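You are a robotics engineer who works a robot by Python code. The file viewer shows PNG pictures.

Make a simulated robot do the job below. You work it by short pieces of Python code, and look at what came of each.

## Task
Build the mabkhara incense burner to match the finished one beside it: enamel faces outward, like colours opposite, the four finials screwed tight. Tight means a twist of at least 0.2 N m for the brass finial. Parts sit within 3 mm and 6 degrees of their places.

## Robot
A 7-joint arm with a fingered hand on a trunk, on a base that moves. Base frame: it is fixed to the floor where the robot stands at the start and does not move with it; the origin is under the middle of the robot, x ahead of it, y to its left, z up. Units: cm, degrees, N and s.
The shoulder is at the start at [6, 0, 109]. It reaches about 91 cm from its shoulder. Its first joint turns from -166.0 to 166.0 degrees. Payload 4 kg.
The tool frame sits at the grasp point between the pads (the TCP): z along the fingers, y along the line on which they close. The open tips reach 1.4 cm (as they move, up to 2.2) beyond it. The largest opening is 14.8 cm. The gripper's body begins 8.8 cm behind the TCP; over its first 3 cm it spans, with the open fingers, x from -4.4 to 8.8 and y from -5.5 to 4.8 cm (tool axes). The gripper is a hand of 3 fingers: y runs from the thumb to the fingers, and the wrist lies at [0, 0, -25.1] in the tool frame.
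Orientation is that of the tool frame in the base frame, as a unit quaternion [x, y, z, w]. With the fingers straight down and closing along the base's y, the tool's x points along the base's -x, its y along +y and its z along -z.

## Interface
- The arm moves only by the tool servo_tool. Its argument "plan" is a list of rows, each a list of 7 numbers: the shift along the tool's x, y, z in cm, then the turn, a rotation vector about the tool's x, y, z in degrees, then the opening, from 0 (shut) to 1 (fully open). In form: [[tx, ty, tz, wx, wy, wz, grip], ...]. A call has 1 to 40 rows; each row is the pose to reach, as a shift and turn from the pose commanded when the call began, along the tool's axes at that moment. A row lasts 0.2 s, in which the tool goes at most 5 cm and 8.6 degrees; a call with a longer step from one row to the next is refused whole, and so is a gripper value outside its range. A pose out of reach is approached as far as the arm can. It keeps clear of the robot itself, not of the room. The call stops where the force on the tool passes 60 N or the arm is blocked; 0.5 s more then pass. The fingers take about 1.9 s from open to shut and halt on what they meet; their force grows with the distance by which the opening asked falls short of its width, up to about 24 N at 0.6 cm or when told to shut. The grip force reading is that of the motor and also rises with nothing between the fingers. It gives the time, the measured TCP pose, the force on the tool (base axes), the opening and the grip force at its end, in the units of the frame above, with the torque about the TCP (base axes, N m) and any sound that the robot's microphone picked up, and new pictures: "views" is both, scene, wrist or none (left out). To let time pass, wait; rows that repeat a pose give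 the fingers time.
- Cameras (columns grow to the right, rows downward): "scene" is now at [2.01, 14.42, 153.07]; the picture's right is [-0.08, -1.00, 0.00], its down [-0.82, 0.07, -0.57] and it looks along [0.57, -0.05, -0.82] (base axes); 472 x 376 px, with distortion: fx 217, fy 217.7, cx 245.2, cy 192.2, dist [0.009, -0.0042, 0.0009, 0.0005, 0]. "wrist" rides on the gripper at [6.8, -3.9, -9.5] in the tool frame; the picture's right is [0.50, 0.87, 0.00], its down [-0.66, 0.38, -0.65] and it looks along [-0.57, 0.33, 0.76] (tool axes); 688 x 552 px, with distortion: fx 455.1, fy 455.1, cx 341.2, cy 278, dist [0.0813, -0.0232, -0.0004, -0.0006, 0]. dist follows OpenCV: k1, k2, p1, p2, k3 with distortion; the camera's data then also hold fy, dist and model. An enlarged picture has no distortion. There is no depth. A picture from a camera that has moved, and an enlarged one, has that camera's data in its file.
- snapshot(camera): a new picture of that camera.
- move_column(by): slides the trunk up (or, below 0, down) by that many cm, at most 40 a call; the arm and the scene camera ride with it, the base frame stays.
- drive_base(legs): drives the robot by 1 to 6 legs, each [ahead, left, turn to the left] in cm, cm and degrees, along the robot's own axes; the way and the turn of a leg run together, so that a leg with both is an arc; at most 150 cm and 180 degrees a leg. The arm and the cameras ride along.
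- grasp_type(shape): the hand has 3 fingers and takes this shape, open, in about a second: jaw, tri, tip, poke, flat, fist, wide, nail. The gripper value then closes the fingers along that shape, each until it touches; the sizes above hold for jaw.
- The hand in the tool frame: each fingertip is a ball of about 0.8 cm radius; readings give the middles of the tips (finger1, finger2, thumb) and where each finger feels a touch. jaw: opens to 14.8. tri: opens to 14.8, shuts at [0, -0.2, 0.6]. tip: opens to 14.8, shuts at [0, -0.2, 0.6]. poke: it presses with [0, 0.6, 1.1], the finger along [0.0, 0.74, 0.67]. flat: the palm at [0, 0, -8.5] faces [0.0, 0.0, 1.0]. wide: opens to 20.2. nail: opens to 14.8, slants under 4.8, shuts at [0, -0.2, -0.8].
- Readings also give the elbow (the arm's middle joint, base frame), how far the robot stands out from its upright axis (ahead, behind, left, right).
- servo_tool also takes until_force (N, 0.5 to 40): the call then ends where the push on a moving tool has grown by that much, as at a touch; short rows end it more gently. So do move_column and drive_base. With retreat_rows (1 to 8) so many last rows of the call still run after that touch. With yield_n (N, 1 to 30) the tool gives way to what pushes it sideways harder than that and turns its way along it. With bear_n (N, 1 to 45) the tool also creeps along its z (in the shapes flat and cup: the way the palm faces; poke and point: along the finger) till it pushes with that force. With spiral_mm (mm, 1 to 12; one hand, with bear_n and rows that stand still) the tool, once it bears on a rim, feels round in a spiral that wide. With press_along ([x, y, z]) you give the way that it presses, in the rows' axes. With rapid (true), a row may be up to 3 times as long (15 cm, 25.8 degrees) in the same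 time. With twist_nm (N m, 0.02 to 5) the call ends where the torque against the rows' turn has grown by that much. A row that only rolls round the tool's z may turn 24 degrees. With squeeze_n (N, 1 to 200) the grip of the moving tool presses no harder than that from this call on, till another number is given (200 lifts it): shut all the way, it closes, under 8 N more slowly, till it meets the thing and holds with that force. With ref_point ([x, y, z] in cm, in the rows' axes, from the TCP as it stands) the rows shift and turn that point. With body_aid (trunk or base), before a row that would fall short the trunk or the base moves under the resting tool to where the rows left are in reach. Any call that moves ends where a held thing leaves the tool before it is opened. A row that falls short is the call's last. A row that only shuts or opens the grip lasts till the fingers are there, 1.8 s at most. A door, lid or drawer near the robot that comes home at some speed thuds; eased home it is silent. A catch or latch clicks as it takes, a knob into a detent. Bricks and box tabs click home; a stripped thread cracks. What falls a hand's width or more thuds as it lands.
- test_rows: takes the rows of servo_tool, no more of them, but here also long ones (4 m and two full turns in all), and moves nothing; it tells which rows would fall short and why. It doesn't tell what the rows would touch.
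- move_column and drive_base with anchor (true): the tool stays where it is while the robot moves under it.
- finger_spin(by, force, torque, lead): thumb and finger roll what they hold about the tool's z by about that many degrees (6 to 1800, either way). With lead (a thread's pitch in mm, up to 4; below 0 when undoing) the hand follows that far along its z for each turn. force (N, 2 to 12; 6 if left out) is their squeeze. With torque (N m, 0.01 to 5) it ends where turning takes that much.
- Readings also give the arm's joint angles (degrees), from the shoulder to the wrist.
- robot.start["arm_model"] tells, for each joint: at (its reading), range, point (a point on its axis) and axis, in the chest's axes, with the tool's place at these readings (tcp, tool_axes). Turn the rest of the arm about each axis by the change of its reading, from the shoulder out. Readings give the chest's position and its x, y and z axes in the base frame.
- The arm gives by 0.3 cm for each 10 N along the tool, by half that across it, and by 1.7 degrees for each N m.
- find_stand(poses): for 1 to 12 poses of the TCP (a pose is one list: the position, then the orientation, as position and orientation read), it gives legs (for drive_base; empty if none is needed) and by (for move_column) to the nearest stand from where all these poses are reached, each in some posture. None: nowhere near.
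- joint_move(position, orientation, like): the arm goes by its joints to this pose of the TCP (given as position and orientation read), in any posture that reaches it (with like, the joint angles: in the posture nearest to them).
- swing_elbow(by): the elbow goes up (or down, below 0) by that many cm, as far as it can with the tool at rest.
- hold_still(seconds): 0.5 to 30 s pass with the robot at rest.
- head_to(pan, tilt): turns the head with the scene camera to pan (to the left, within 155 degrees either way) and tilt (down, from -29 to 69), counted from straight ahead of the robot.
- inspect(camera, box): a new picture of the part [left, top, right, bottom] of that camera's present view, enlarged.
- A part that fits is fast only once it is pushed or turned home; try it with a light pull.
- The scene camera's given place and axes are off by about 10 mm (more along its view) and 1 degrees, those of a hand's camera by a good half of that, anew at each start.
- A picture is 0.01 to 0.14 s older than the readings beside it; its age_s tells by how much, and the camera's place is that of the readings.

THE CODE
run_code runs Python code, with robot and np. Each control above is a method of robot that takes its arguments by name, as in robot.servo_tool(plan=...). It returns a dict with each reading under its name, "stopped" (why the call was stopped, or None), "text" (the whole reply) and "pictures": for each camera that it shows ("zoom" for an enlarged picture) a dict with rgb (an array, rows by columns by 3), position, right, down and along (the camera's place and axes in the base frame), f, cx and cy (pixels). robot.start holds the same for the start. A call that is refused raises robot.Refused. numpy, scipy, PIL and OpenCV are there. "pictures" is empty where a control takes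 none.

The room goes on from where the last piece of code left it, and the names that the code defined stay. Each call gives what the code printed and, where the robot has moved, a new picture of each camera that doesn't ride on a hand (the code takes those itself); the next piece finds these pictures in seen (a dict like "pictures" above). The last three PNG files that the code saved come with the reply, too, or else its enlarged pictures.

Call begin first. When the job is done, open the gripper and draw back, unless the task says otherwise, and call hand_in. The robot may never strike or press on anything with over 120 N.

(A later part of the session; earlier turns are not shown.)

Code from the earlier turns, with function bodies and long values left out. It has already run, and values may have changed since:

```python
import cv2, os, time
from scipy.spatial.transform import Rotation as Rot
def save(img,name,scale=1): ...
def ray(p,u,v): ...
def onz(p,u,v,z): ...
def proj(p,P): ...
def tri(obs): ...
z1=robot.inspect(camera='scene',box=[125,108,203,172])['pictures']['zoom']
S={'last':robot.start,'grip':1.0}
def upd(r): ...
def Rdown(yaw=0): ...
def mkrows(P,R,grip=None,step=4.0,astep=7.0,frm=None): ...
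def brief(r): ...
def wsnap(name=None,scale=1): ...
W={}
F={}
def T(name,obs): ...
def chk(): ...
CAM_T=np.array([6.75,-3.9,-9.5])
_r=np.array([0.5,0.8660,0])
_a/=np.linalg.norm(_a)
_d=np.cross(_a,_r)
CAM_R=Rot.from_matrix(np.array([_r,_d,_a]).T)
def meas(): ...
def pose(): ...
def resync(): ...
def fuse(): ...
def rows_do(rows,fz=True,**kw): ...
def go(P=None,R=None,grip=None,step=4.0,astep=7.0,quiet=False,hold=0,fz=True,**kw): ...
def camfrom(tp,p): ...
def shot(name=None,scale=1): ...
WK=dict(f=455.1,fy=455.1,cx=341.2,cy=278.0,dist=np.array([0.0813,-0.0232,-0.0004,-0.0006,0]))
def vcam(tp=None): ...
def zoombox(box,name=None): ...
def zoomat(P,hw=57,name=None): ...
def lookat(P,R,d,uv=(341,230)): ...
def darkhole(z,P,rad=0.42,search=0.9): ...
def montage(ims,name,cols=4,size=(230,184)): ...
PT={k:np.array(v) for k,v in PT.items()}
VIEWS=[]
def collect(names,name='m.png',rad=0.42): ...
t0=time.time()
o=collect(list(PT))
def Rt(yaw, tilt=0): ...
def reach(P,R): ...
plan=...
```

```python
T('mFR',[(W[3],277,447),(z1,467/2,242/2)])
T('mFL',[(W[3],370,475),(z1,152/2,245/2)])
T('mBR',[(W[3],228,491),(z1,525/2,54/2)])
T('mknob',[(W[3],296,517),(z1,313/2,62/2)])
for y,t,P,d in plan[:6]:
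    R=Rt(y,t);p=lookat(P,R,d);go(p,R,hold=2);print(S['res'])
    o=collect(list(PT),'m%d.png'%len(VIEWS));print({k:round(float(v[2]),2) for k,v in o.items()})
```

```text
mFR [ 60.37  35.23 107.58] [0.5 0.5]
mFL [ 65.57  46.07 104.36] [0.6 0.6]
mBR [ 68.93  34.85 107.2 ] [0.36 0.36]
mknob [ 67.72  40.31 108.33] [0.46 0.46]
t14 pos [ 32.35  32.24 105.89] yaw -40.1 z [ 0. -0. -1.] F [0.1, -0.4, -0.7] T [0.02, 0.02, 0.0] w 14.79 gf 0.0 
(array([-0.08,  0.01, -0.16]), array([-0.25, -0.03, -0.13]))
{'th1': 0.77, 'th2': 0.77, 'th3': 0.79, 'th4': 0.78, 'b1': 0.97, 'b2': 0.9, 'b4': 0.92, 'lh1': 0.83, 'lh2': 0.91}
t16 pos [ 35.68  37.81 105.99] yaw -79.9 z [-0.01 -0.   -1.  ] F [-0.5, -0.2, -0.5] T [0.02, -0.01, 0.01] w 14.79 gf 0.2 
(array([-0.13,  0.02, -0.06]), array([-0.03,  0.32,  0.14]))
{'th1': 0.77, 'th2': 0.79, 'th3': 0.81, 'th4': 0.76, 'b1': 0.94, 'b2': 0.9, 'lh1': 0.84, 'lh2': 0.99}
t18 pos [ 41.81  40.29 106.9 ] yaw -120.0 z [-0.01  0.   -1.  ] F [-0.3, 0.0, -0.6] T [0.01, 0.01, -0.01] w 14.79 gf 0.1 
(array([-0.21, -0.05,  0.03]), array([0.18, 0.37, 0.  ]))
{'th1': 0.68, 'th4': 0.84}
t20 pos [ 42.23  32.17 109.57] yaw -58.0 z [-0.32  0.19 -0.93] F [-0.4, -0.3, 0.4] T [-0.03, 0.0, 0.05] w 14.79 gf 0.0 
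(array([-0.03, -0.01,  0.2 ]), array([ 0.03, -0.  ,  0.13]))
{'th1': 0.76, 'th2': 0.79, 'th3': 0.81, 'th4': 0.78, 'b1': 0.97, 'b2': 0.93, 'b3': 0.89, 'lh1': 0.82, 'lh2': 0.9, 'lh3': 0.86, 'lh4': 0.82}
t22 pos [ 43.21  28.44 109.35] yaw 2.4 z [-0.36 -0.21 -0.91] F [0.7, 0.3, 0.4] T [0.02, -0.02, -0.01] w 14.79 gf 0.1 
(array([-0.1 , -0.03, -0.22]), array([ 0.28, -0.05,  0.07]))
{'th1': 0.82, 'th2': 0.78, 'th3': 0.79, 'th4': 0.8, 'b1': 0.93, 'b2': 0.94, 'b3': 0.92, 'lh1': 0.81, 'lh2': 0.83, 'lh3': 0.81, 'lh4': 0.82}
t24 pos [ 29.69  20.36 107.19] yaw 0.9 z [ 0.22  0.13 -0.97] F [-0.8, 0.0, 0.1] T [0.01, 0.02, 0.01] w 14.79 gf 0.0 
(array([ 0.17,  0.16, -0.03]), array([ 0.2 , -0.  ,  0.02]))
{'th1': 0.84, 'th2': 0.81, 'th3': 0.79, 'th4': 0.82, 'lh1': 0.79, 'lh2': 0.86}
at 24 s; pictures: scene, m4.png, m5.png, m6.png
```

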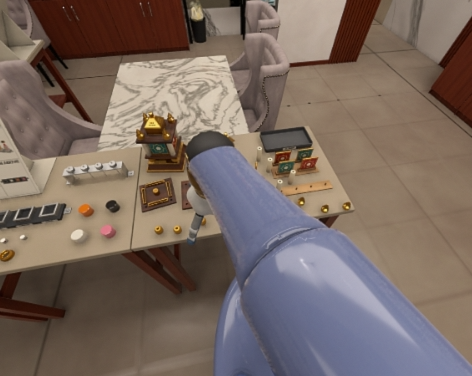

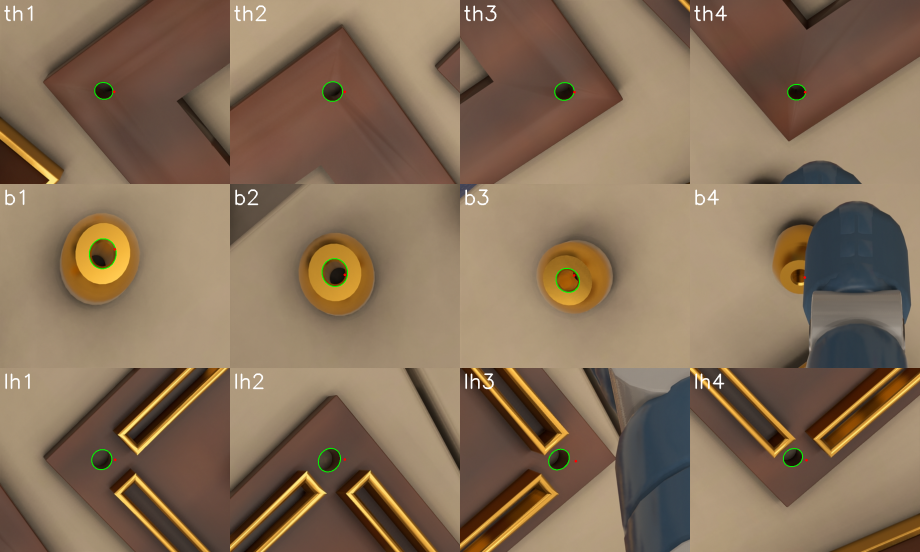

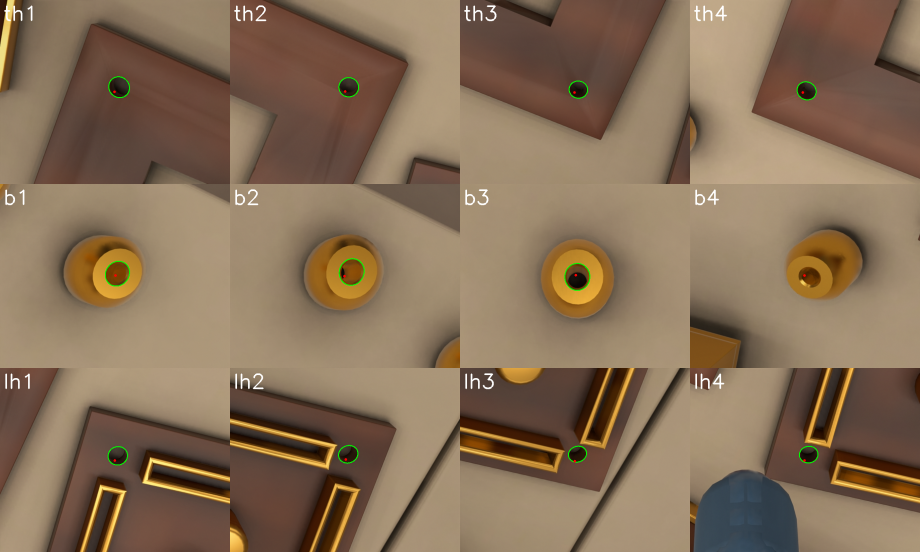

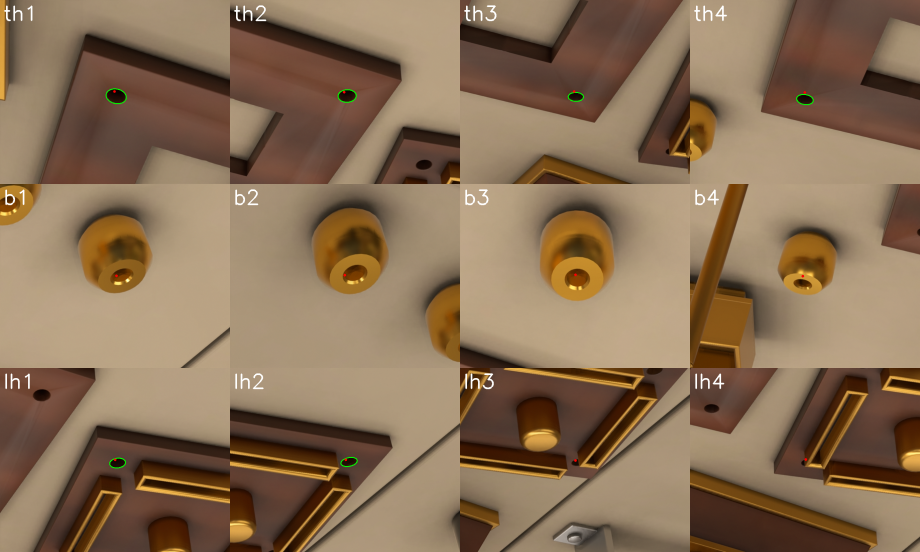

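```python
for y,t,P,d in [(40,0,[46,31,86],38),(80,0,[45,32,86],39),(120,0,[42,31,86],42),(80,22,[45,31,86],39),(20,10,[42,32,86],27)]:
    R=Rt(y,t);p=lookat(P,R,d);print(p)
    if p[2]<103: go([p[0],p[1],108],R)
    go(p,R,hold=2);print(S['res'])
    for k in PT: pass
    o=collect(list(PT),'m%d.png'%len(VIEWS));print({k:round(float(v[2]),2) for k,v in o.items()})
from scipy.optimize import least_squares
CAM_T0,CAM_R0=CAM_T.copy(),CAM_R
def BA(views,src='cmd',sp=0.07,sr=0.15,verbose=True):
    names=sorted({k for v in views for k in v['obs']})
    names=[k for k in names if sum(k in v['obs'] for v in views)>=2]
    n=len(views)
    def unpack(x): return x[:3],Rot.from_rotvec(np.radians(x[3:6])),x[6:6+3*len(names)].reshape(-1,3),x[6+3*len(names):].reshape(-1,6)
    def res(x,split=False):
        t,dR,P,dv=unpack(x); out=[];
        for v,d in zip(views,dv):
            p,R=v[src]; p=p+d[:3]; R=Rot.from_rotvec(np.radians(d[3:]))*R
            c=p+R.apply(CAM_T0+t); Rc=R*CAM_R0*dR
            idx=[i for i,k in enumerate(names) if k in v['obs']]
            if not idx: continue
            X=Rc.inv().apply(P[idx]-c); o=np.array([v['obs'][names[i]][:2] for i in idx])
            out.append(((X[:,:2]/X[:,2:]-o)*455/0.25).ravel())
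        if split: return out
        return np.concatenate(out+[(dv[:,:3]/sp).ravel(),(dv[:,3:]/sr).ravel(),t/0.6,x[3:6]/0.8])
    x0=np.concatenate([np.zeros(6),np.array([PT[k] for k in names]).ravel(),np.zeros(6*n)])
    s=least_squares(res,x0,loss='soft_l1',f_scale=2)
    t,dR,P,dv=unpack(s.x); cov=np.linalg.inv(s.jac.T@s.jac)
    if verbose:
        print(src,'cost',s.cost,'t',t,'rot',s.x[3:6],'sd',np.sqrt(np.diag(cov))[:6])
        print('px rms',[round(float(np.sqrt(np.mean(o**2))*0.25),2) for o in res(s.x,True)])
        print('dv rms',np.sqrt((dv**2).mean(0)))
    return CAM_T0+t,CAM_R0*dR,dict(zip(names,P)),dv
a1=BA(VIEWS,'cmd');a2=BA(VIEWS,'meas')
for k in a1[2]: print(k,a1[2][k],a2[2][k])
print(a1[3]);print(a2[3])
```

```text
[ 41.22  17.93 107.69]
t27 pos [ 41.4   18.1  107.55] yaw 39.9 z [ 0.  0. -1.] F [0.9, -0.5, 0.3] T [0.01, -0.01, 0.03] w 14.79 gf 0.0 
(array([ 0.18,  0.17, -0.14]), array([ 0.  , -0.  , -0.12]))
{'th1': 0.82, 'th2': 0.74, 'th3': 0.76, 'th4': 0.83, 'b3': 0.91, 'lh1': 0.79, 'lh4': 0.66}
[ 49.94  18.38 108.51]
t29 pos [ 49.84  18.4  108.49] yaw 79.7 z [-0.  0. -1.] F [-0.1, 0.6, 0.5] T [0.0, 0.0, 0.01] w 14.79 gf 0.1 
(array([-0.1 ,  0.02, -0.02]), array([ 0.01,  0.16, -0.3 ]))
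{}
[ 56.02  22.88 110.97]
t30 pos [ 56.05  22.84 111.03] yaw 119.7 z [ 0.  0. -1.] F [-0.1, 0.1, 0.8] T [0.02, 0.0, -0.02] w 14.79 gf 0.0 
(array([ 0.03, -0.04,  0.06]), array([ 0.  ,  0.  , -0.26]))
{}
[ 46.69  26.3  112.3 ]
t32 pos [ 46.66  26.2  112.42] yaw 81.8 z [ 0.13 -0.35 -0.93] F [-0.4, -0.2, 0.2] T [0.01, 0.0, 0.02] w 14.79 gf 0.0 
(array([-0.03, -0.1 ,  0.12]), array([ 0.05, -0.  ,  0.  ]))
{}
[38.57 27.94 99.79]
t35 pos [ 38.5   27.82 108.05] yaw 20.2 z [-0.11 -0.13 -0.99] F [0.2, 0.0, -0.3] T [0.01, 0.03, -0.02] w 14.79 gf 0.1 
t36 pos [38.48 27.99 99.62] yaw 20.4 z [-0.11 -0.13 -0.98] F [0.6, -0.3, 0.6] T [0.03, -0.05, 0.01] w 14.79 gf 0.1 
(array([-0.09,  0.05, -0.17]), array([-0.  ,  0.03,  0.  ]))
{'th1': 0.89, 'th2': 0.78, 'th3': 0.79, 'th4': 0.89, 'b2': 0.91, 'lh1': 0.8}
cmd cost 10.58456754306757 t [ 0.57 -0.26  0.04] rot [-0.07 -0.09  0.57] sd [0.14 0.12 0.25 0.12 0.19 0.26]
px rms [0.04, 0.04, 0.03, 0.05, 0.04, 0.04, 0.08, 0.03, 0.04]
dv rms [0.04 0.03 0.05 0.08 0.05 0.04]
meas cost 7.044828189515257 t [ 0.68 -0.28 -0.35] rot [0.06 0.02 0.51] sd [0.14 0.11 0.25 0.12 0.18 0.26]
px rms [0.03, 0.03, 0.02, 0.05, 0.03, 0.04, 0.06, 0.02, 0.02]
dv rms [0.03 0.02 0.04 0.04 0.06 0.04]
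b1 [35.83 39.82 87.46] [35.67 39.97 87.65]
b2 [35.37 33.57 87.47] [35.23 33.69 87.66]
b3 [37.92 25.33 87.45] [37.81 25.42 87.66]
lh1 [48.2  37.12 85.69] [48.11 37.29 85.83]
lh2 [45.83 45.97 85.67] [45.71 46.18 85.82]
lh3 [54.7  48.36 85.64] [54.62 48.61 85.79]
lh4 [57.07 39.5  85.69] [57.03 39.71 85.79]
th1 [46.68 22.12 85.88] [46.61 22.22 86.04]
th2 [45.73 31.23 85.88] [45.64 31.37 86.03]
th3 [54.84 32.17 85.9 ] [54.78 32.33 86.03]
th4 [55.79 23.06 85.91] [55.75 23.19 86.04]
[[-0.09 -0.    0.01 -0.05  0.08  0.03]
 [-0.03 -0.02  0.01 -0.12 -0.07 -0.07]
 [-0.03 -0.01 -0.05  0.05  0.11  0.01]
 [ 0.01 -0.03  0.02 -0.09  0.    0.02]
 [ 0.02 -0.01  0.14  0.07 -0.05  0.03]
 [ 0.04  0.05  0.01  0.13 -0.08  0.05]
 [ 0.06  0.07 -0.04  0.1   0.    0.  ]
 [ 0.05 -0.02 -0.03 -0.09 -0.02 -0.04]
 [ 0.    0.   -0.    0.   -0.    0.  ]
 [-0.    0.   -0.   -0.   -0.   -0.  ]
 [ 0.   -0.    0.    0.    0.    0.  ]
 [-0.03 -0.02 -0.03 -0.05  0.05 -0.09]]
[[-0.04 -0.03 -0.04 -0.08  0.03  0.01]
 [-0.01 -0.01  0.05 -0.01 -0.06  0.04]
 [-0.02 -0.01 -0.02 -0.    0.04 -0.07]
 [ 0.03 -0.02  0.03 -0.08 -0.04  0.05]
 [-0.03  0.02 -0.06  0.06  0.13 -0.02]
 [ 0.05  0.03  0.09  0.05 -0.11  0.03]
 [ 0.03  0.01 -0.04  0.    0.04 -0.01]
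 [-0.03 -0.02  0.   -0.    0.04  0.04]
 [-0.    0.    0.    0.    0.   -0.  ]
 [-0.   -0.   -0.   -0.   -0.    0.  ]
 [-0.    0.    0.   -0.    0.    0.  ]
 [ 0.04  0.02  0.01  0.02 -0.01 -0.07]]
at 36 s; pictures: scene, m9.png, m10.png, m11.png
```

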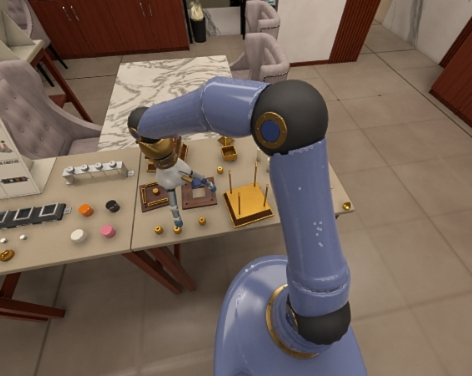

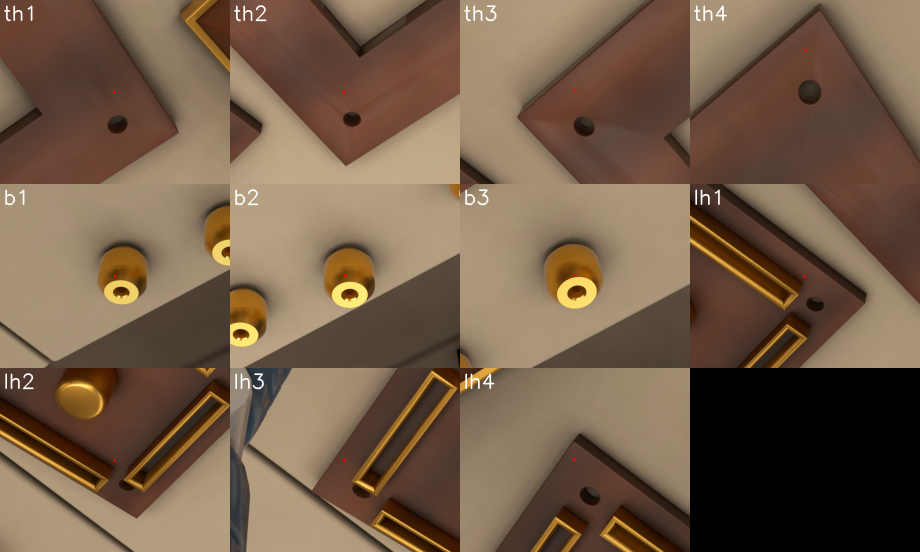

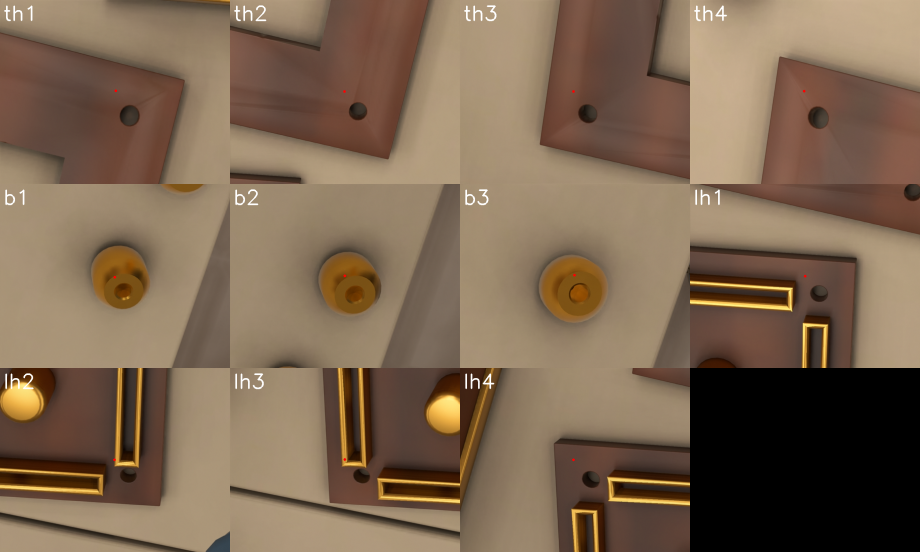

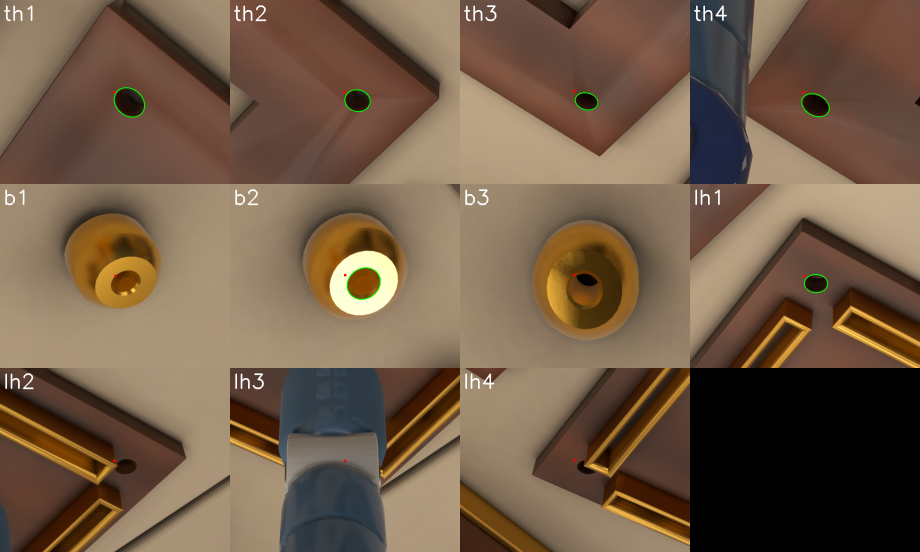

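```python
VIEWS=[v for v in VIEWS if len(v['obs'])>=2]
CAM_T,CAM_R=a2[0],a2[1]; PT.update(a2[2]); PT['b4']=np.array([60.3,18.8,87.65])
go([38.5,28,108],None,quiet=True)
for y,t,P,d in [(80,22,[45,31,86],39),(120,0,[42,31,86],42),(150,5,[40,29,86],43),(80,0,[45,32,86],39),(60,-15,[47,36,86],46),(30,35,[46,31,86],40),(-30,10,[47,30,86],48),(-100,15,[44,30,86],40),(-140,10,[42,26,86],42)]:
    R=Rt(y,t);p=lookat(P,R,d);print(p)
    r=go(p,R,hold=2)
    o=collect(list(PT),'m%d.png'%len(VIEWS));print({k:round(float(v[2]),2) for k,v in o.items()})
a1=BA(VIEWS,'cmd');a2=BA(VIEWS,'meas')
for k in a1[2]: print(k,a1[2][k],a2[2][k])
```

```text
[ 46.71  26.93 111.71]
t39 pos [ 46.75  26.86 111.65] yaw 82.0 z [ 0.13 -0.35 -0.93] F [0.0, -0.2, 0.9] T [0.01, 0.0, -0.02] w 14.79 gf 0.0 
{'th1': 0.83, 'th2': 0.78, 'th3': 0.83, 'th4': 0.87, 'lh1': 0.82, 'lh2': 0.82, 'lh3': 0.82, 'lh4': 0.86}
[ 55.43  23.4  110.65]
t41 pos [ 55.25  23.47 110.7 ] yaw 120.0 z [-0. -0. -1.] F [-0.1, 0.0, -0.6] T [-0.01, 0.02, 0.02] w 14.79 gf 0.1 
{'th1': 0.82, 'th2': 0.81, 'th3': 0.86, 'th4': 0.86, 'lh1': 0.84, 'lh4': 0.9}
[ 53.72  29.16 112.77]
BIG RES (array([ 0.03, -0.52, -0.27]), array([ 0.59,  0.38, -3.14]))
t43 pos [ 53.75  28.64 112.5 ] yaw 147.0 z [ 0.08  0.01 -1.  ] F [0.6, -0.5, 0.3] T [0.01, -0.01, 0.0] w 14.79 gf 0.1 
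{'th1': 0.8, 'th2': 0.77, 'th3': 0.88, 'th4': 0.89, 'lh1': 0.86, 'lh3': 0.98, 'lh4': 0.98}
[ 49.82  19.15 108.18]
t45 pos [ 49.85  18.87 108.11] yaw 79.9 z [ 0.   -0.01 -1.  ] F [0.0, 0.1, 0.5] T [0.01, 0.04, -0.01] w 14.79 gf 0.0 
{'th1': 0.8, 'th2': 0.77, 'th3': 0.84, 'th4': 0.88, 'lh1': 0.83, 'lh4': 0.84}
[ 47.06  11.66 108.4 ]
t47 pos [ 46.94  11.61 108.57] yaw 60.7 z [ 0.01  0.26 -0.97] F [-0.4, 0.5, -0.4] T [-0.02, 0.03, 0.01] w 14.79 gf 0.0 
{'th2': 0.77, 'th3': 0.77, 'th4': 0.81, 'lh1': 0.79, 'lh4': 0.8}
[ 46.97  32.16 113.04]
BIG RES (array([ 0.03, -5.26, -1.08]), array([12.23, -3.16,  6.79]))
t48 pos [ 47.    26.9  111.96] yaw 39.5 z [-0.19 -0.34 -0.92] F [-0.1, 0.5, 0.0] T [0.01, -0.01, 0.04] w 14.79 gf 0.1 
{'th1': 0.83, 'th2': 0.77, 'th3': 0.82, 'th4': 0.83, 'b4': 0.99, 'lh1': 0.82, 'lh2': 0.81, 'lh4': 0.83}
[ 33.57  29.81 118.4 ]
t51 pos [ 33.45  29.97 118.17] yaw -29.4 z [-0.17 -0.   -0.99] F [0.5, -0.6, -0.4] T [0.03, 0.04, -0.01] w 14.79 gf 0.1 
{'th1': 0.79, 'th2': 0.79, 'th3': 0.78, 'th4': 0.8, 'b1': 0.98, 'b2': 0.94, 'b3': 0.93, 'lh1': 0.83, 'lh2': 0.9, 'lh3': 0.82, 'lh4': 0.86}
[ 41.13  37.31 111.92]
t54 pos [ 41.02  37.43 111.82] yaw -99.2 z [-0.09  0.24 -0.97] F [0.0, 0.3, -0.1] T [0.03, -0.01, -0.01] w 14.79 gf 0.1 
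{'th1': 0.8, 'th2': 0.81, 'th3': 0.84, 'th4': 0.83, 'b1': 0.97, 'b2': 0.92, 'b3': 0.92, 'lh1': 0.86, 'lh2': 0.96, 'lh3': 0.95, 'lh4': 0.9}
[ 45.57  36.32 112.95]
t56 pos [ 45.51  36.32 112.87] yaw -139.6 z [ 0.06  0.16 -0.98] F [-0.5, -0.1, 0.1] T [0.01, 0.0, -0.01] w 14.79 gf 0.1 
{'th1': 0.82, 'th2': 0.78, 'th3': 0.89, 'th4': 0.85, 'lh1': 0.88}
cmd cost 24.98149040329905 t [ 0.56 -0.24  0.05] rot [0.01 0.02 0.49] sd [0.09 0.08 0.17 0.07 0.14 0.2 ]
px rms [0.03, 0.03, 0.04, 0.09, 0.05, 0.03, 0.1, 0.06, 0.02, 0.03, 0.04, 0.06, 0.04, 0.06, 0.03, 0.06, 0.05, 0.04]
dv rms [0.05 0.05 0.05 0.1  0.07 0.07]
meas cost 15.023971539518723 t [ 0.71 -0.3  -0.38] rot [ 0.07 -0.02  0.6 ] sd [0.09 0.08 0.17 0.07 0.13 0.19]
px rms [0.03, 0.03, 0.03, 0.06, 0.03, 0.03, 0.04, 0.05, 0.02, 0.03, 0.02, 0.05, 0.03, 0.03, 0.03, 0.04, 0.04, 0.04]
dv rms [0.03 0.04 0.04 0.07 0.06 0.06]
b1 [35.75 39.86 87.53] [35.67 39.97 87.67]
b2 [35.31 33.62 87.53] [35.22 33.68 87.68]
b3 [37.88 25.4  87.52] [37.79 25.4  87.67]
b4 [60.38 18.79 87.53] [60.45 18.69 87.66]
lh1 [48.11 37.2  85.73] [48.12 37.27 85.85]
lh2 [45.72 46.03 85.72] [45.73 46.17 85.84]
lh3 [54.55 48.42 85.74] [54.64 48.56 85.85]
lh4 [56.95 39.6  85.74] [57.03 39.67 85.85]
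th1 [46.63 22.22 85.92] [46.59 22.18 86.04]
th2 [45.66 31.32 85.92] [45.63 31.35 86.05]
th3 [54.74 32.28 85.93] [54.79 32.3  86.05]
th4 [55.71 23.19 85.93] [55.75 23.14 86.05]
at 56 s; pictures: scene, m15.png, m16.png, m17.png
```

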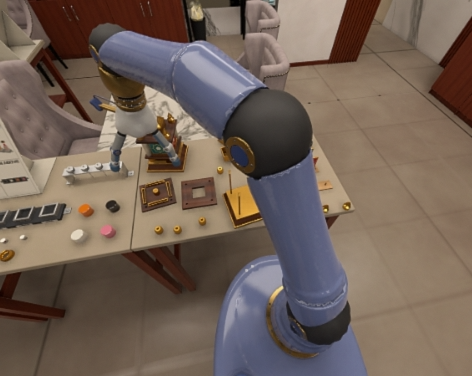

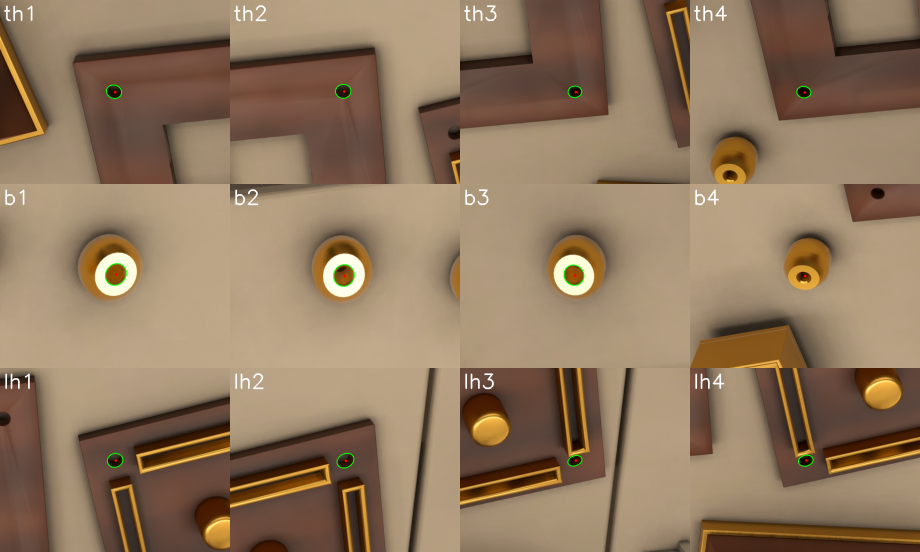

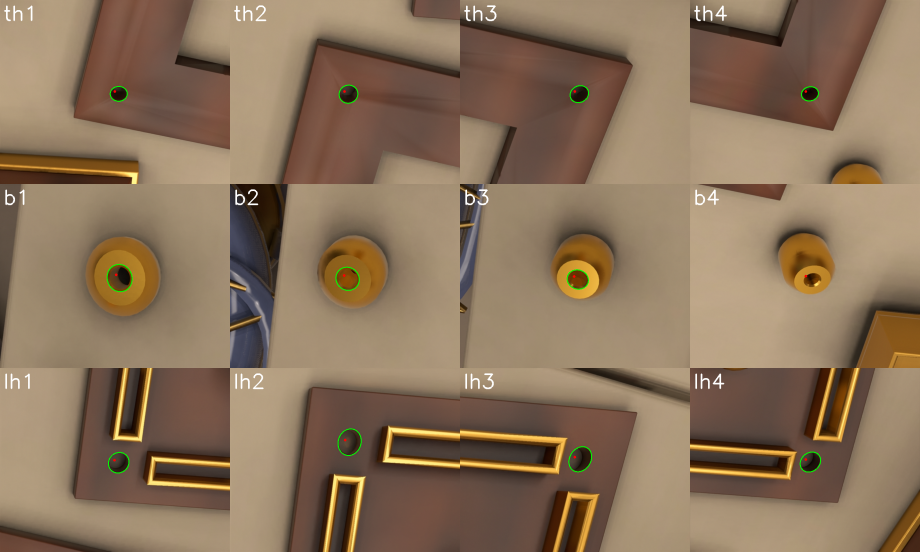

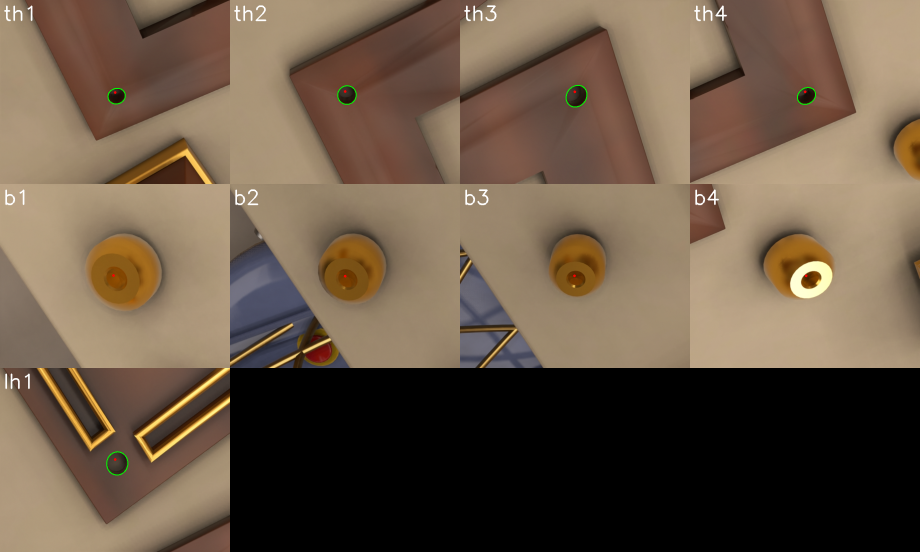

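```python
Ts=[];Rs=[]
for v in VIEWS:
    p,R=v['meas']; Ts.append(R.inv().apply(v['raw'][0]-p)); Rs.append(R.inv()*Rot.from_matrix(v['raw'][1]))
NT=np.mean(Ts,0); NR=Rot.concatenate(Rs).mean()
print(NT,np.std(Ts,0),NR.as_matrix().T.round(4).tolist(), np.std([np.degrees((NR.inv()*r).as_rotvec()) for r in Rs],0))
def raw2tcp(raw):
    R=Rot.from_matrix(raw[1])*NR.inv(); return raw[0]-R.apply(NT),R
for v in VIEWS:
    v['rawt']=raw2tcp(v['raw'])
    v['avg']=((v['rawt'][0]+v['meas'][0])/2,Rot.concatenate([v['rawt'][1],v['meas'][1]]).mean())
a3=BA(VIEWS,'rawt');a4=BA(VIEWS,'avg')
for k in a1[2]: print(k,a3[2][k],a4[2][k])
print(S['last']['text'])
```

```text
[ 6.74 -3.92 -9.52] [0.11 0.11 0.06] [[0.5002, 0.8659, -0.0003], [-0.6553, 0.3783, -0.6538], [-0.5661, 0.3272, 0.7566]] [0.07 0.07 0.09]
rawt cost 14.961978001387394 t [ 0.7  -0.4  -0.35] rot [0.07 0.09 0.39] sd [0.1  0.08 0.18 0.07 0.14 0.19]
px rms [0.02, 0.02, 0.04, 0.08, 0.04, 0.03, 0.04, 0.04, 0.03, 0.04, 0.05, 0.03, 0.04, 0.06, 0.03, 0.04, 0.03, 0.04]
dv rms [0.04 0.03 0.04 0.06 0.05 0.04]
avg cost 9.511044731779396 t [ 0.71 -0.35 -0.37] rot [0.07 0.03 0.49] sd [0.09 0.08 0.17 0.07 0.13 0.19]
px rms [0.02, 0.02, 0.03, 0.07, 0.04, 0.03, 0.03, 0.05, 0.02, 0.03, 0.03, 0.03, 0.02, 0.04, 0.03, 0.04, 0.03, 0.02]
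dv rms [0.02 0.02 0.04 0.06 0.03 0.04]
b1 [35.63 39.82 87.57] [35.65 39.89 87.62]
b2 [35.21 33.51 87.58] [35.21 33.6  87.63]
b3 [37.83 25.22 87.57] [37.81 25.31 87.62]
b4 [60.55 18.61 87.58] [60.5  18.65 87.62]
lh1 [48.12 37.16 85.75] [48.12 37.22 85.8 ]
lh2 [45.7  46.07 85.73] [45.71 46.12 85.78]
lh3 [54.6  48.5  85.75] [54.62 48.53 85.8 ]
lh4 [57.04 39.6  85.74] [57.04 39.64 85.8 ]
th1 [46.65 22.04 85.96] [46.62 22.11 86.  ]
th2 [45.66 31.21 85.95] [45.64 31.28 86.  ]
th3 [54.83 32.21 85.95] [54.81 32.25 85.99]
th4 [55.83 23.03 85.95] [55.79 23.08 86.  ]
t: 55.6
position: [45.51, 36.32, 112.87]
orientation: [0.936, 0.341, 0.058, -0.065]
contact_force: [-0.5, -0.1, 0.1]
mean force: [-0.08, 0.18, -0.03]
torque: [0.01, 0.0, -0.01]
grip_width: 14.79
grip_force: 0.1
shape: jaw
fingertips: [[7.04, 4.13, 0.61], [-7.1, 4.1, 0.63], [0.06, -8.2, 0.62]]
joint angles: [-32.7, 24.8, 11.5, 72.9, -0.3, 73.7, 92.6]
elbow: [20.19, 9.94, 138.11]
joints allow a turn about the tool's z of: [90.0, -300.0]
trunk travel left (down, up): [-52.5, 6.5]
robot x, y, heading: [0.03, 0.25, 0.2]
stands out: [54.7, 28.5, 44.7, 26.1]
chest position: [0.0, -0.02, 108.96]
chest axes: [[1.0, 0.0, -0.0001], [0.0, 1.0, -0.0002], [0.0001, 0.0002, 1.0]]
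head pan, tilt: [-4.8, 55.3]
at 56 s; pictures: none, as the robot has not moved
```

```python
CAM_T,CAM_R=a4[0],a4[1]; PT.update(a4[2]); TZ=85.0
print(CAM_T)
def avgpose(p):
    a=raw2tcp((np.array(p['position']),np.array([p['right'],p['down'],p['along']]).T)); m=meas()
    return (a[0]+m[0])/2, Rot.concatenate([a[1],m[1]]).mean()
def est():
    S['cmd']=avgpose(robot.snapshot(camera='wrist')['pictures']['wrist']); return S['cmd']
def shot(name=None,scale=1):
    q=robot.snapshot(camera='wrist')['pictures']['wrist']; S['cmd']=avgpose(q)
    p=camfrom(pose(),q)
    if name: save(p['rgb'],name,scale)
    return p
def rows_do(rows,fz=True,**kw):
    pc,Rc=S['cmd']
    r=upd(robot.servo_tool(plan=[[float(x) for x in a] for a in rows],**kw))
    l=np.array(rows[-1],float); S['grip']=float(l[6])
    tgt=(pc+Rc.apply(l[:3]),Rc*Rot.from_rotvec(np.radians(l[3:6])))
    est()
    S['res']=(pose()[0]-tgt[0],np.degrees((pose()[1]*tgt[1].inv()).as_rotvec()))
    if not r['stopped'] and not any(k in kw for k in ('bear_n','yield_n','spiral_mm','retreat_rows','ref_point')) and (np.linalg.norm(S['res'][0])>0.6 or np.linalg.norm(S['res'][1])>2):
        print('BIG RES',S['res'],extra(r))
    return r
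STD=('t:','position:','orientation:','contact_force:','torque:','grip_width:','grip_force:','shape:','fingertips:','joint angles:','elbow:','joints allow','trunk travel','robot x, y','stands out','chest ','head pan','mean force')
def extra(r): return ' | '.join(l for l in r['text'].split('\n') if not l.startswith(STD))
def yawof(R):
    yy=R.apply([0,1,0]); return np.degrees(np.arctan2(-yy[0],yy[1]))
def brief(r):
    P,R=pose(); zz=R.apply([0,0,1])
    print('t%.0f'%r['t'],'pos',P,'yaw %.1f'%yawof(R),'tilt',np.degrees(zz[:2]),'F',r.get('mean force',r['contact_force']),'T',r['torque'],'w',r['grip_width'],'gf',r['grip_force'],extra(r))
def call(fn,**kw):
    r=upd(getattr(robot,fn)(**kw)); est(); brief(r); return r
est()
go([40,20,113],Rdown(-60)); go(lookat([45,9,97],Rdown(-30),30),Rdown(-30),hold=2)
B={}
B[0]=shot('w.png')
for k in ['rodFR','rodBR','rodBL']: print(k,proj(B[0],F[k]))
```

```text
[ 7.46 -4.25 -9.87]
t58 pos [ 39.96  20.01 113.  ] yaw -59.9 tilt [0.04 0.06] F [0.8, -0.6, -0.6] T [-0.01, -0.03, -0.02] w 14.79 gf 0.0 
t60 pos [ 36.49   8.97 111.64] yaw -30.4 tilt [0.04 0.17] F [-0.14, -0.75, -0.57] T [0.03, -0.02, 0.0] w 14.79 gf 0.0 
rodFR [[239.62 221.05]]
rodBR [[296.69 334.33]]
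rodBL [[439.65 305.23]]
at 60 s; pictures: scene, w.png
```

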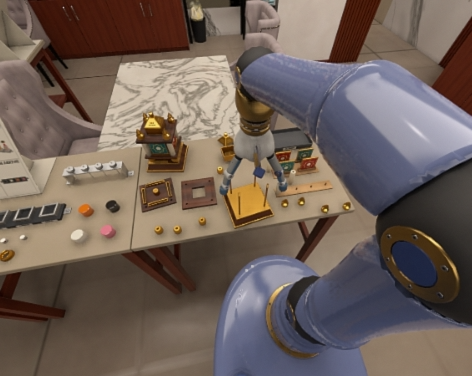

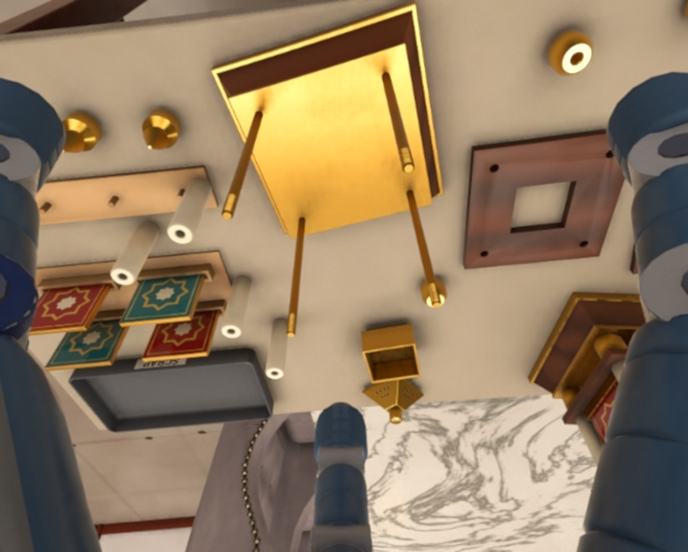

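```python
ROD={'FR':onz(B[0],226,216,101.3),'BR':onz(B[0],291,334,101.3),'BL':onz(B[0],437,304,101.3),'FL':onz(B[0],408,168,101.3)}
print(ROD)
def crop(z,P,half=90,out=300,mark=True):
    u,v=proj(z,P)[0]; s=out/(2*half)
    M=np.array([[s,0,out/2-s*u],[0,s,out/2-s*v]])
    im=cv2.warpAffine(z['rgb'],M,(out,out),flags=cv2.INTER_CUBIC)
    q=dict(z); q.update(rgb=im,f=z['f']*s,cx=z['cx']*s+M[0,2],cy=z['cy']*s+M[1,2]); 
    if 'fy' in q: q['fy']=z['fy']*s
    return q
def ticks(im,step=50):
    im=im.copy()
    for x in range(step,im.shape[1],step):
        for y in range(step,im.shape[0],step):
            cv2.drawMarker(im,(x,y),(0,255,255),cv2.MARKER_CROSS,5,1)
    return im
RV=[]
def rodviews():
    d={}
    for k,P in ROD.items():
        z=zoomat(P,57)
        d[k]=crop(z,P,100,300) if z else None
    RV.append(d); return d
rodviews()
go(lookat([45,9,98],Rdown(50),28),Rdown(50),hold=2); B[1]=shot('w1.png'); rodviews()
go(lookat([45,9,98],Rdown(-30),30),Rdown(-30),quiet=True)
go(lookat([45,9,98],Rdown(-120),28),Rdown(-120),hold=2); B[2]=shot('w2.png'); rodviews()
montage([ticks(d[k]['rgb']) for d in RV for k in ROD],'m.png',4,(300,300))
```

```text
{'FR': array([ 40.97,   3.07, 101.3 ]), 'BR': array([ 50.13,   5.67, 101.3 ]), 'BL': array([ 47.59,  14.89, 101.3 ]), 'FL': array([ 38.39,  12.33, 101.3 ])}
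t63 pos [ 43.78   1.8  111.33] yaw 50.4 tilt [-0.1   0.15] F [0.03, -0.51, -0.13] T [-0.02, -0.01, 0.02] w 14.79 gf 0.0 
t69 pos [ 45.08  16.25 111.06] yaw -119.9 tilt [-0.38 -0.28] F [0.23, 0.45, 0.25] T [0.0, 0.01, -0.03] w 14.79 gf 0.1
at 69 s; pictures: scene, w1.png, w2.png, m.png
```

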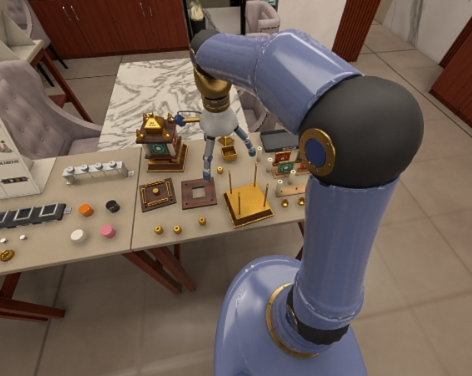

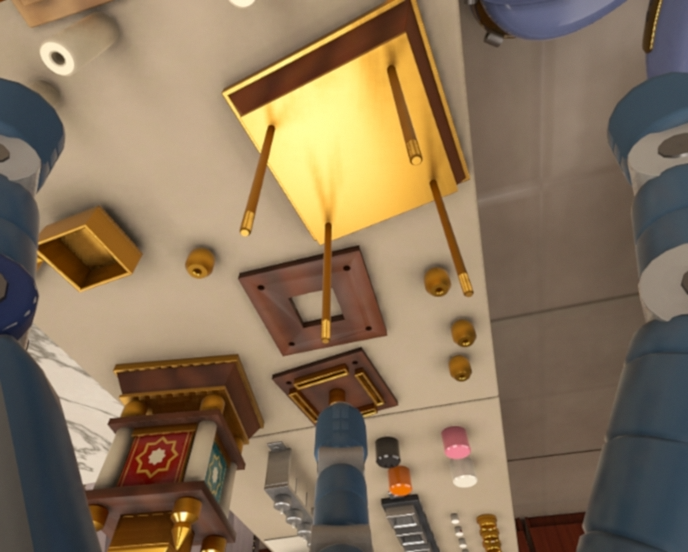

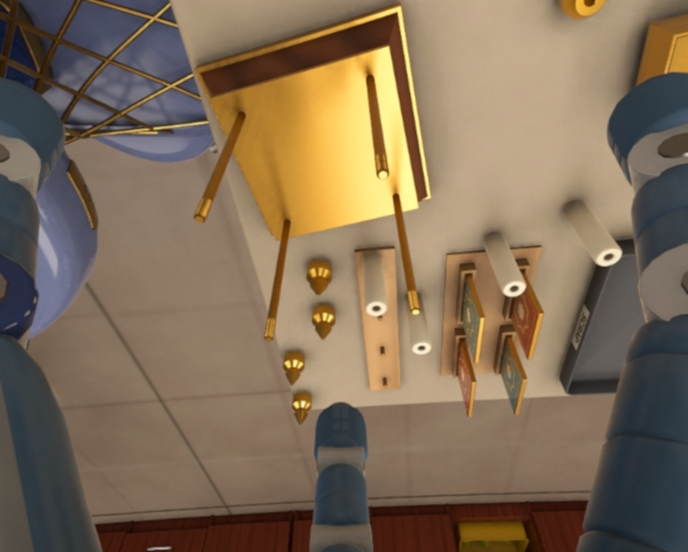

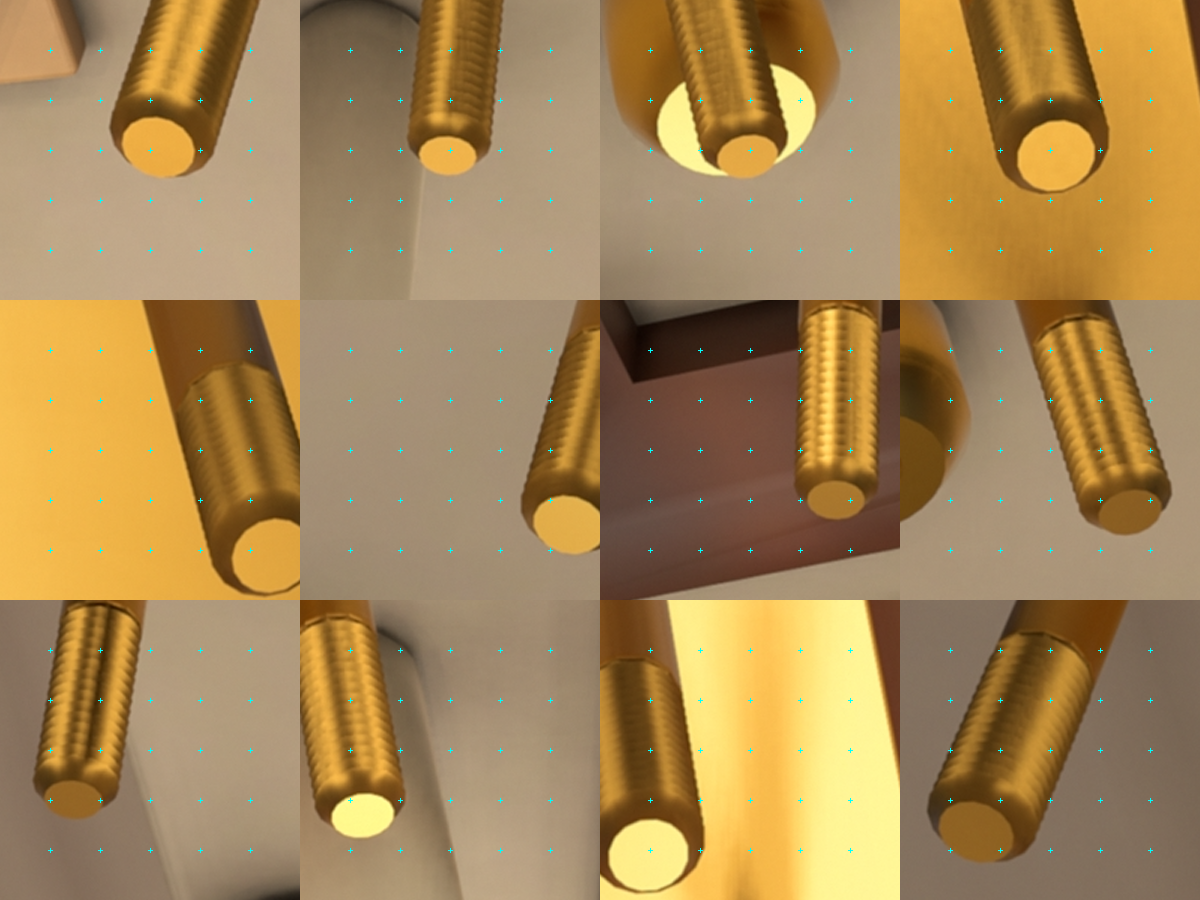

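```python
cl=[[(158,147),(447.5,155.5),(747.5,156),(1056,155.5)],[(272,556),(568,524),(836,499.5),(1130,512)],[(73,799),(363,815),(648.5,855),(976,831)]]
for j,k in enumerate(ROD):
    P,e=tri([(RV[i][k],cl[i][j][0]-300*j,cl[i][j][1]-300*i) for i in range(3)]); ROD[k]=P; print(k,P,np.array(e))
def fitsq(pts,side=9.2):
    pts=np.array(pts);c=pts.mean(0); d=pts[:,:2]-c[:2]
    a=np.degrees(np.angle(np.mean((d[:,0]+1j*d[:,1])**4)))/4-45
    a=(a+45)%90-45
    return c,a,np.linalg.norm(d,axis=1)*np.sqrt(2)
print(fitsq(list(ROD.values())))
print(fitsq([PT['lh%d'%i] for i in (1,2,3,4)]),fitsq([PT['th%d'%i] for i in (1,2,3,4)]))
z=RV[0]['FL'];print('rod dia',113*np.dot(ROD['FL']-z['position'],z['along'])/z['f'])
T('baseFRtop',[(B[0],228,97),(B[1],406,33),(B[2],279,239)])
T('baseFLtop',[(B[0],406,43),(B[1],457,190),(B[2],211,98)])
T('baseBLtop',[(B[0],432,203),(B[2],389,45)])
T('baseFRbot',[(B[0],213,70),(B[1],414,0)])
T('baseFLbot',[(B[0],415,5),(B[1],468,178),(B[2],196,68)])
T('baseBLbot',[(B[0],443,193),(B[2],401,6)])
```

```text
FR [ 40.5    3.36 102.02] [0.03 0.04 0.05]
BR [ 49.4    5.79 102.03] [0.03 0.05 0.05]
BL [ 46.97  14.69 102.02] [0.02 0.06 0.06]
FL [ 38.08  12.25 102.  ] [0.01 0.05 0.05]
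(array([ 43.74,   9.02, 102.02]), np.float64(15.277401414867342), array([9.23, 9.22, 9.23, 9.22]))
(array([51.37, 42.88, 85.79]), np.float64(15.156013822912996), array([9.23, 9.22, 9.22, 9.23])) (array([50.72, 27.18, 86.  ]), np.float64(6.074244577142679), array([9.22, 9.22, 9.22, 9.22]))
rod dia 0.5881196056974437
baseFRtop [39.44  1.41 88.79] [0.14 0.16 0.21]
baseFLtop [36.15 13.4  88.87] [0.06 0.01 0.06]
baseBLtop [48.17 16.62 88.72] [0.03 0.03]
baseFRbot [38.36  0.19 86.64] [0.16 0.16]
baseFLbot [34.65 14.3  85.76] [0.05 0.04 0.03]
baseBLbot [49.06 18.15 85.68] [0.06 0.06]
at 69 s; pictures: none, as the robot has not moved
```

```python
go([42,22,112],Rdown(-60),quiet=True)
R=Rt(-25,-28);p=lookat([66,41,98],R,36,uv=(341,230));print(p,reach(p,R))
go([p[0],p[1],110],Rdown(-30),quiet=True)
go(p,R,hold=2)
M={0:shot('w.png')}
M[1]=zoomat([66,41,98],170,'z.png')
```

```text
[ 46.28  39.29 109.79] every row is in reach
t74 pos [ 45.87  39.25 109.73] yaw -22.5 tilt [26.81  2.33] F [0.44, -0.17, 0.0] T [0.02, 0.01, 0.02] w 14.79 gf 0.0
at 74 s; pictures: scene, w.png, z.png
```

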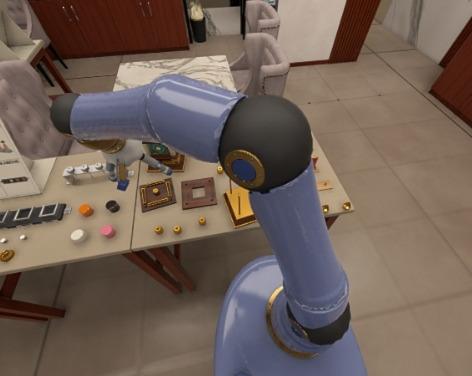

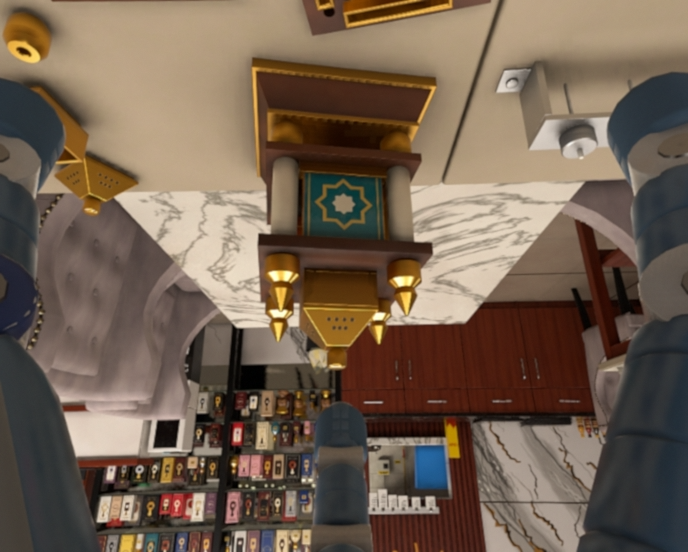

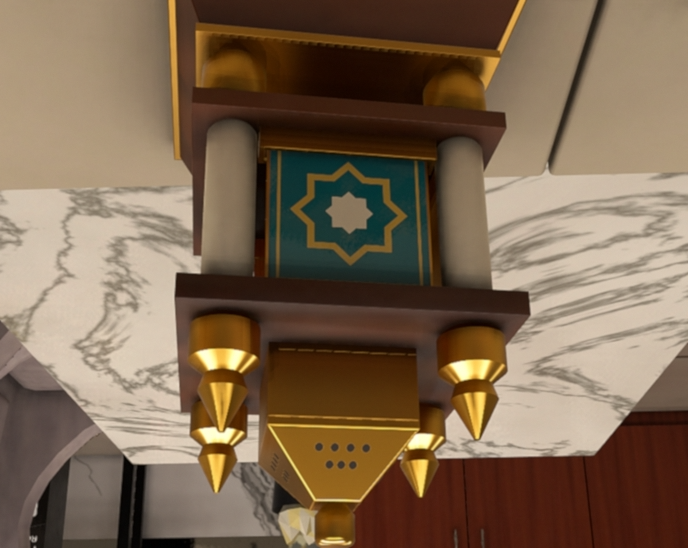

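```python
R=Rt(-25,-52);p=lookat([66,41,98],R,36,uv=(341,260));print(p,reach(p,R),vcam((p,R))['position'])
if reach(p,R).startswith('every'):
    go([p[0],p[1],108],R)
    go(p,R,hold=2,step=2.5)
    M[2]=shot('w.png')
    M[3]=zoomat([64,41,98],170,'z.png')
    M[4]=zoomat([62,41,100],100,'z2.png')
```

```text
[43.14 39.1  98.36] every row is in reach [30.12 38.1  97.67]
t76 pos [ 43.2   38.87 108.07] yaw -14.7 tilt [45.16  3.61] F [-0.1, -1.2, 0.1] T [0.0, -0.02, -0.03] w 14.79 gf 0.1 
t77 pos [43.26 39.25 98.3 ] yaw -15.1 tilt [44.82  3.49] F [-0.43, 0.35, -0.64] T [0.01, 0.03, 0.02] w 14.79 gf 0.2
at 77 s; pictures: scene, w.png, z.png, z2.png
```

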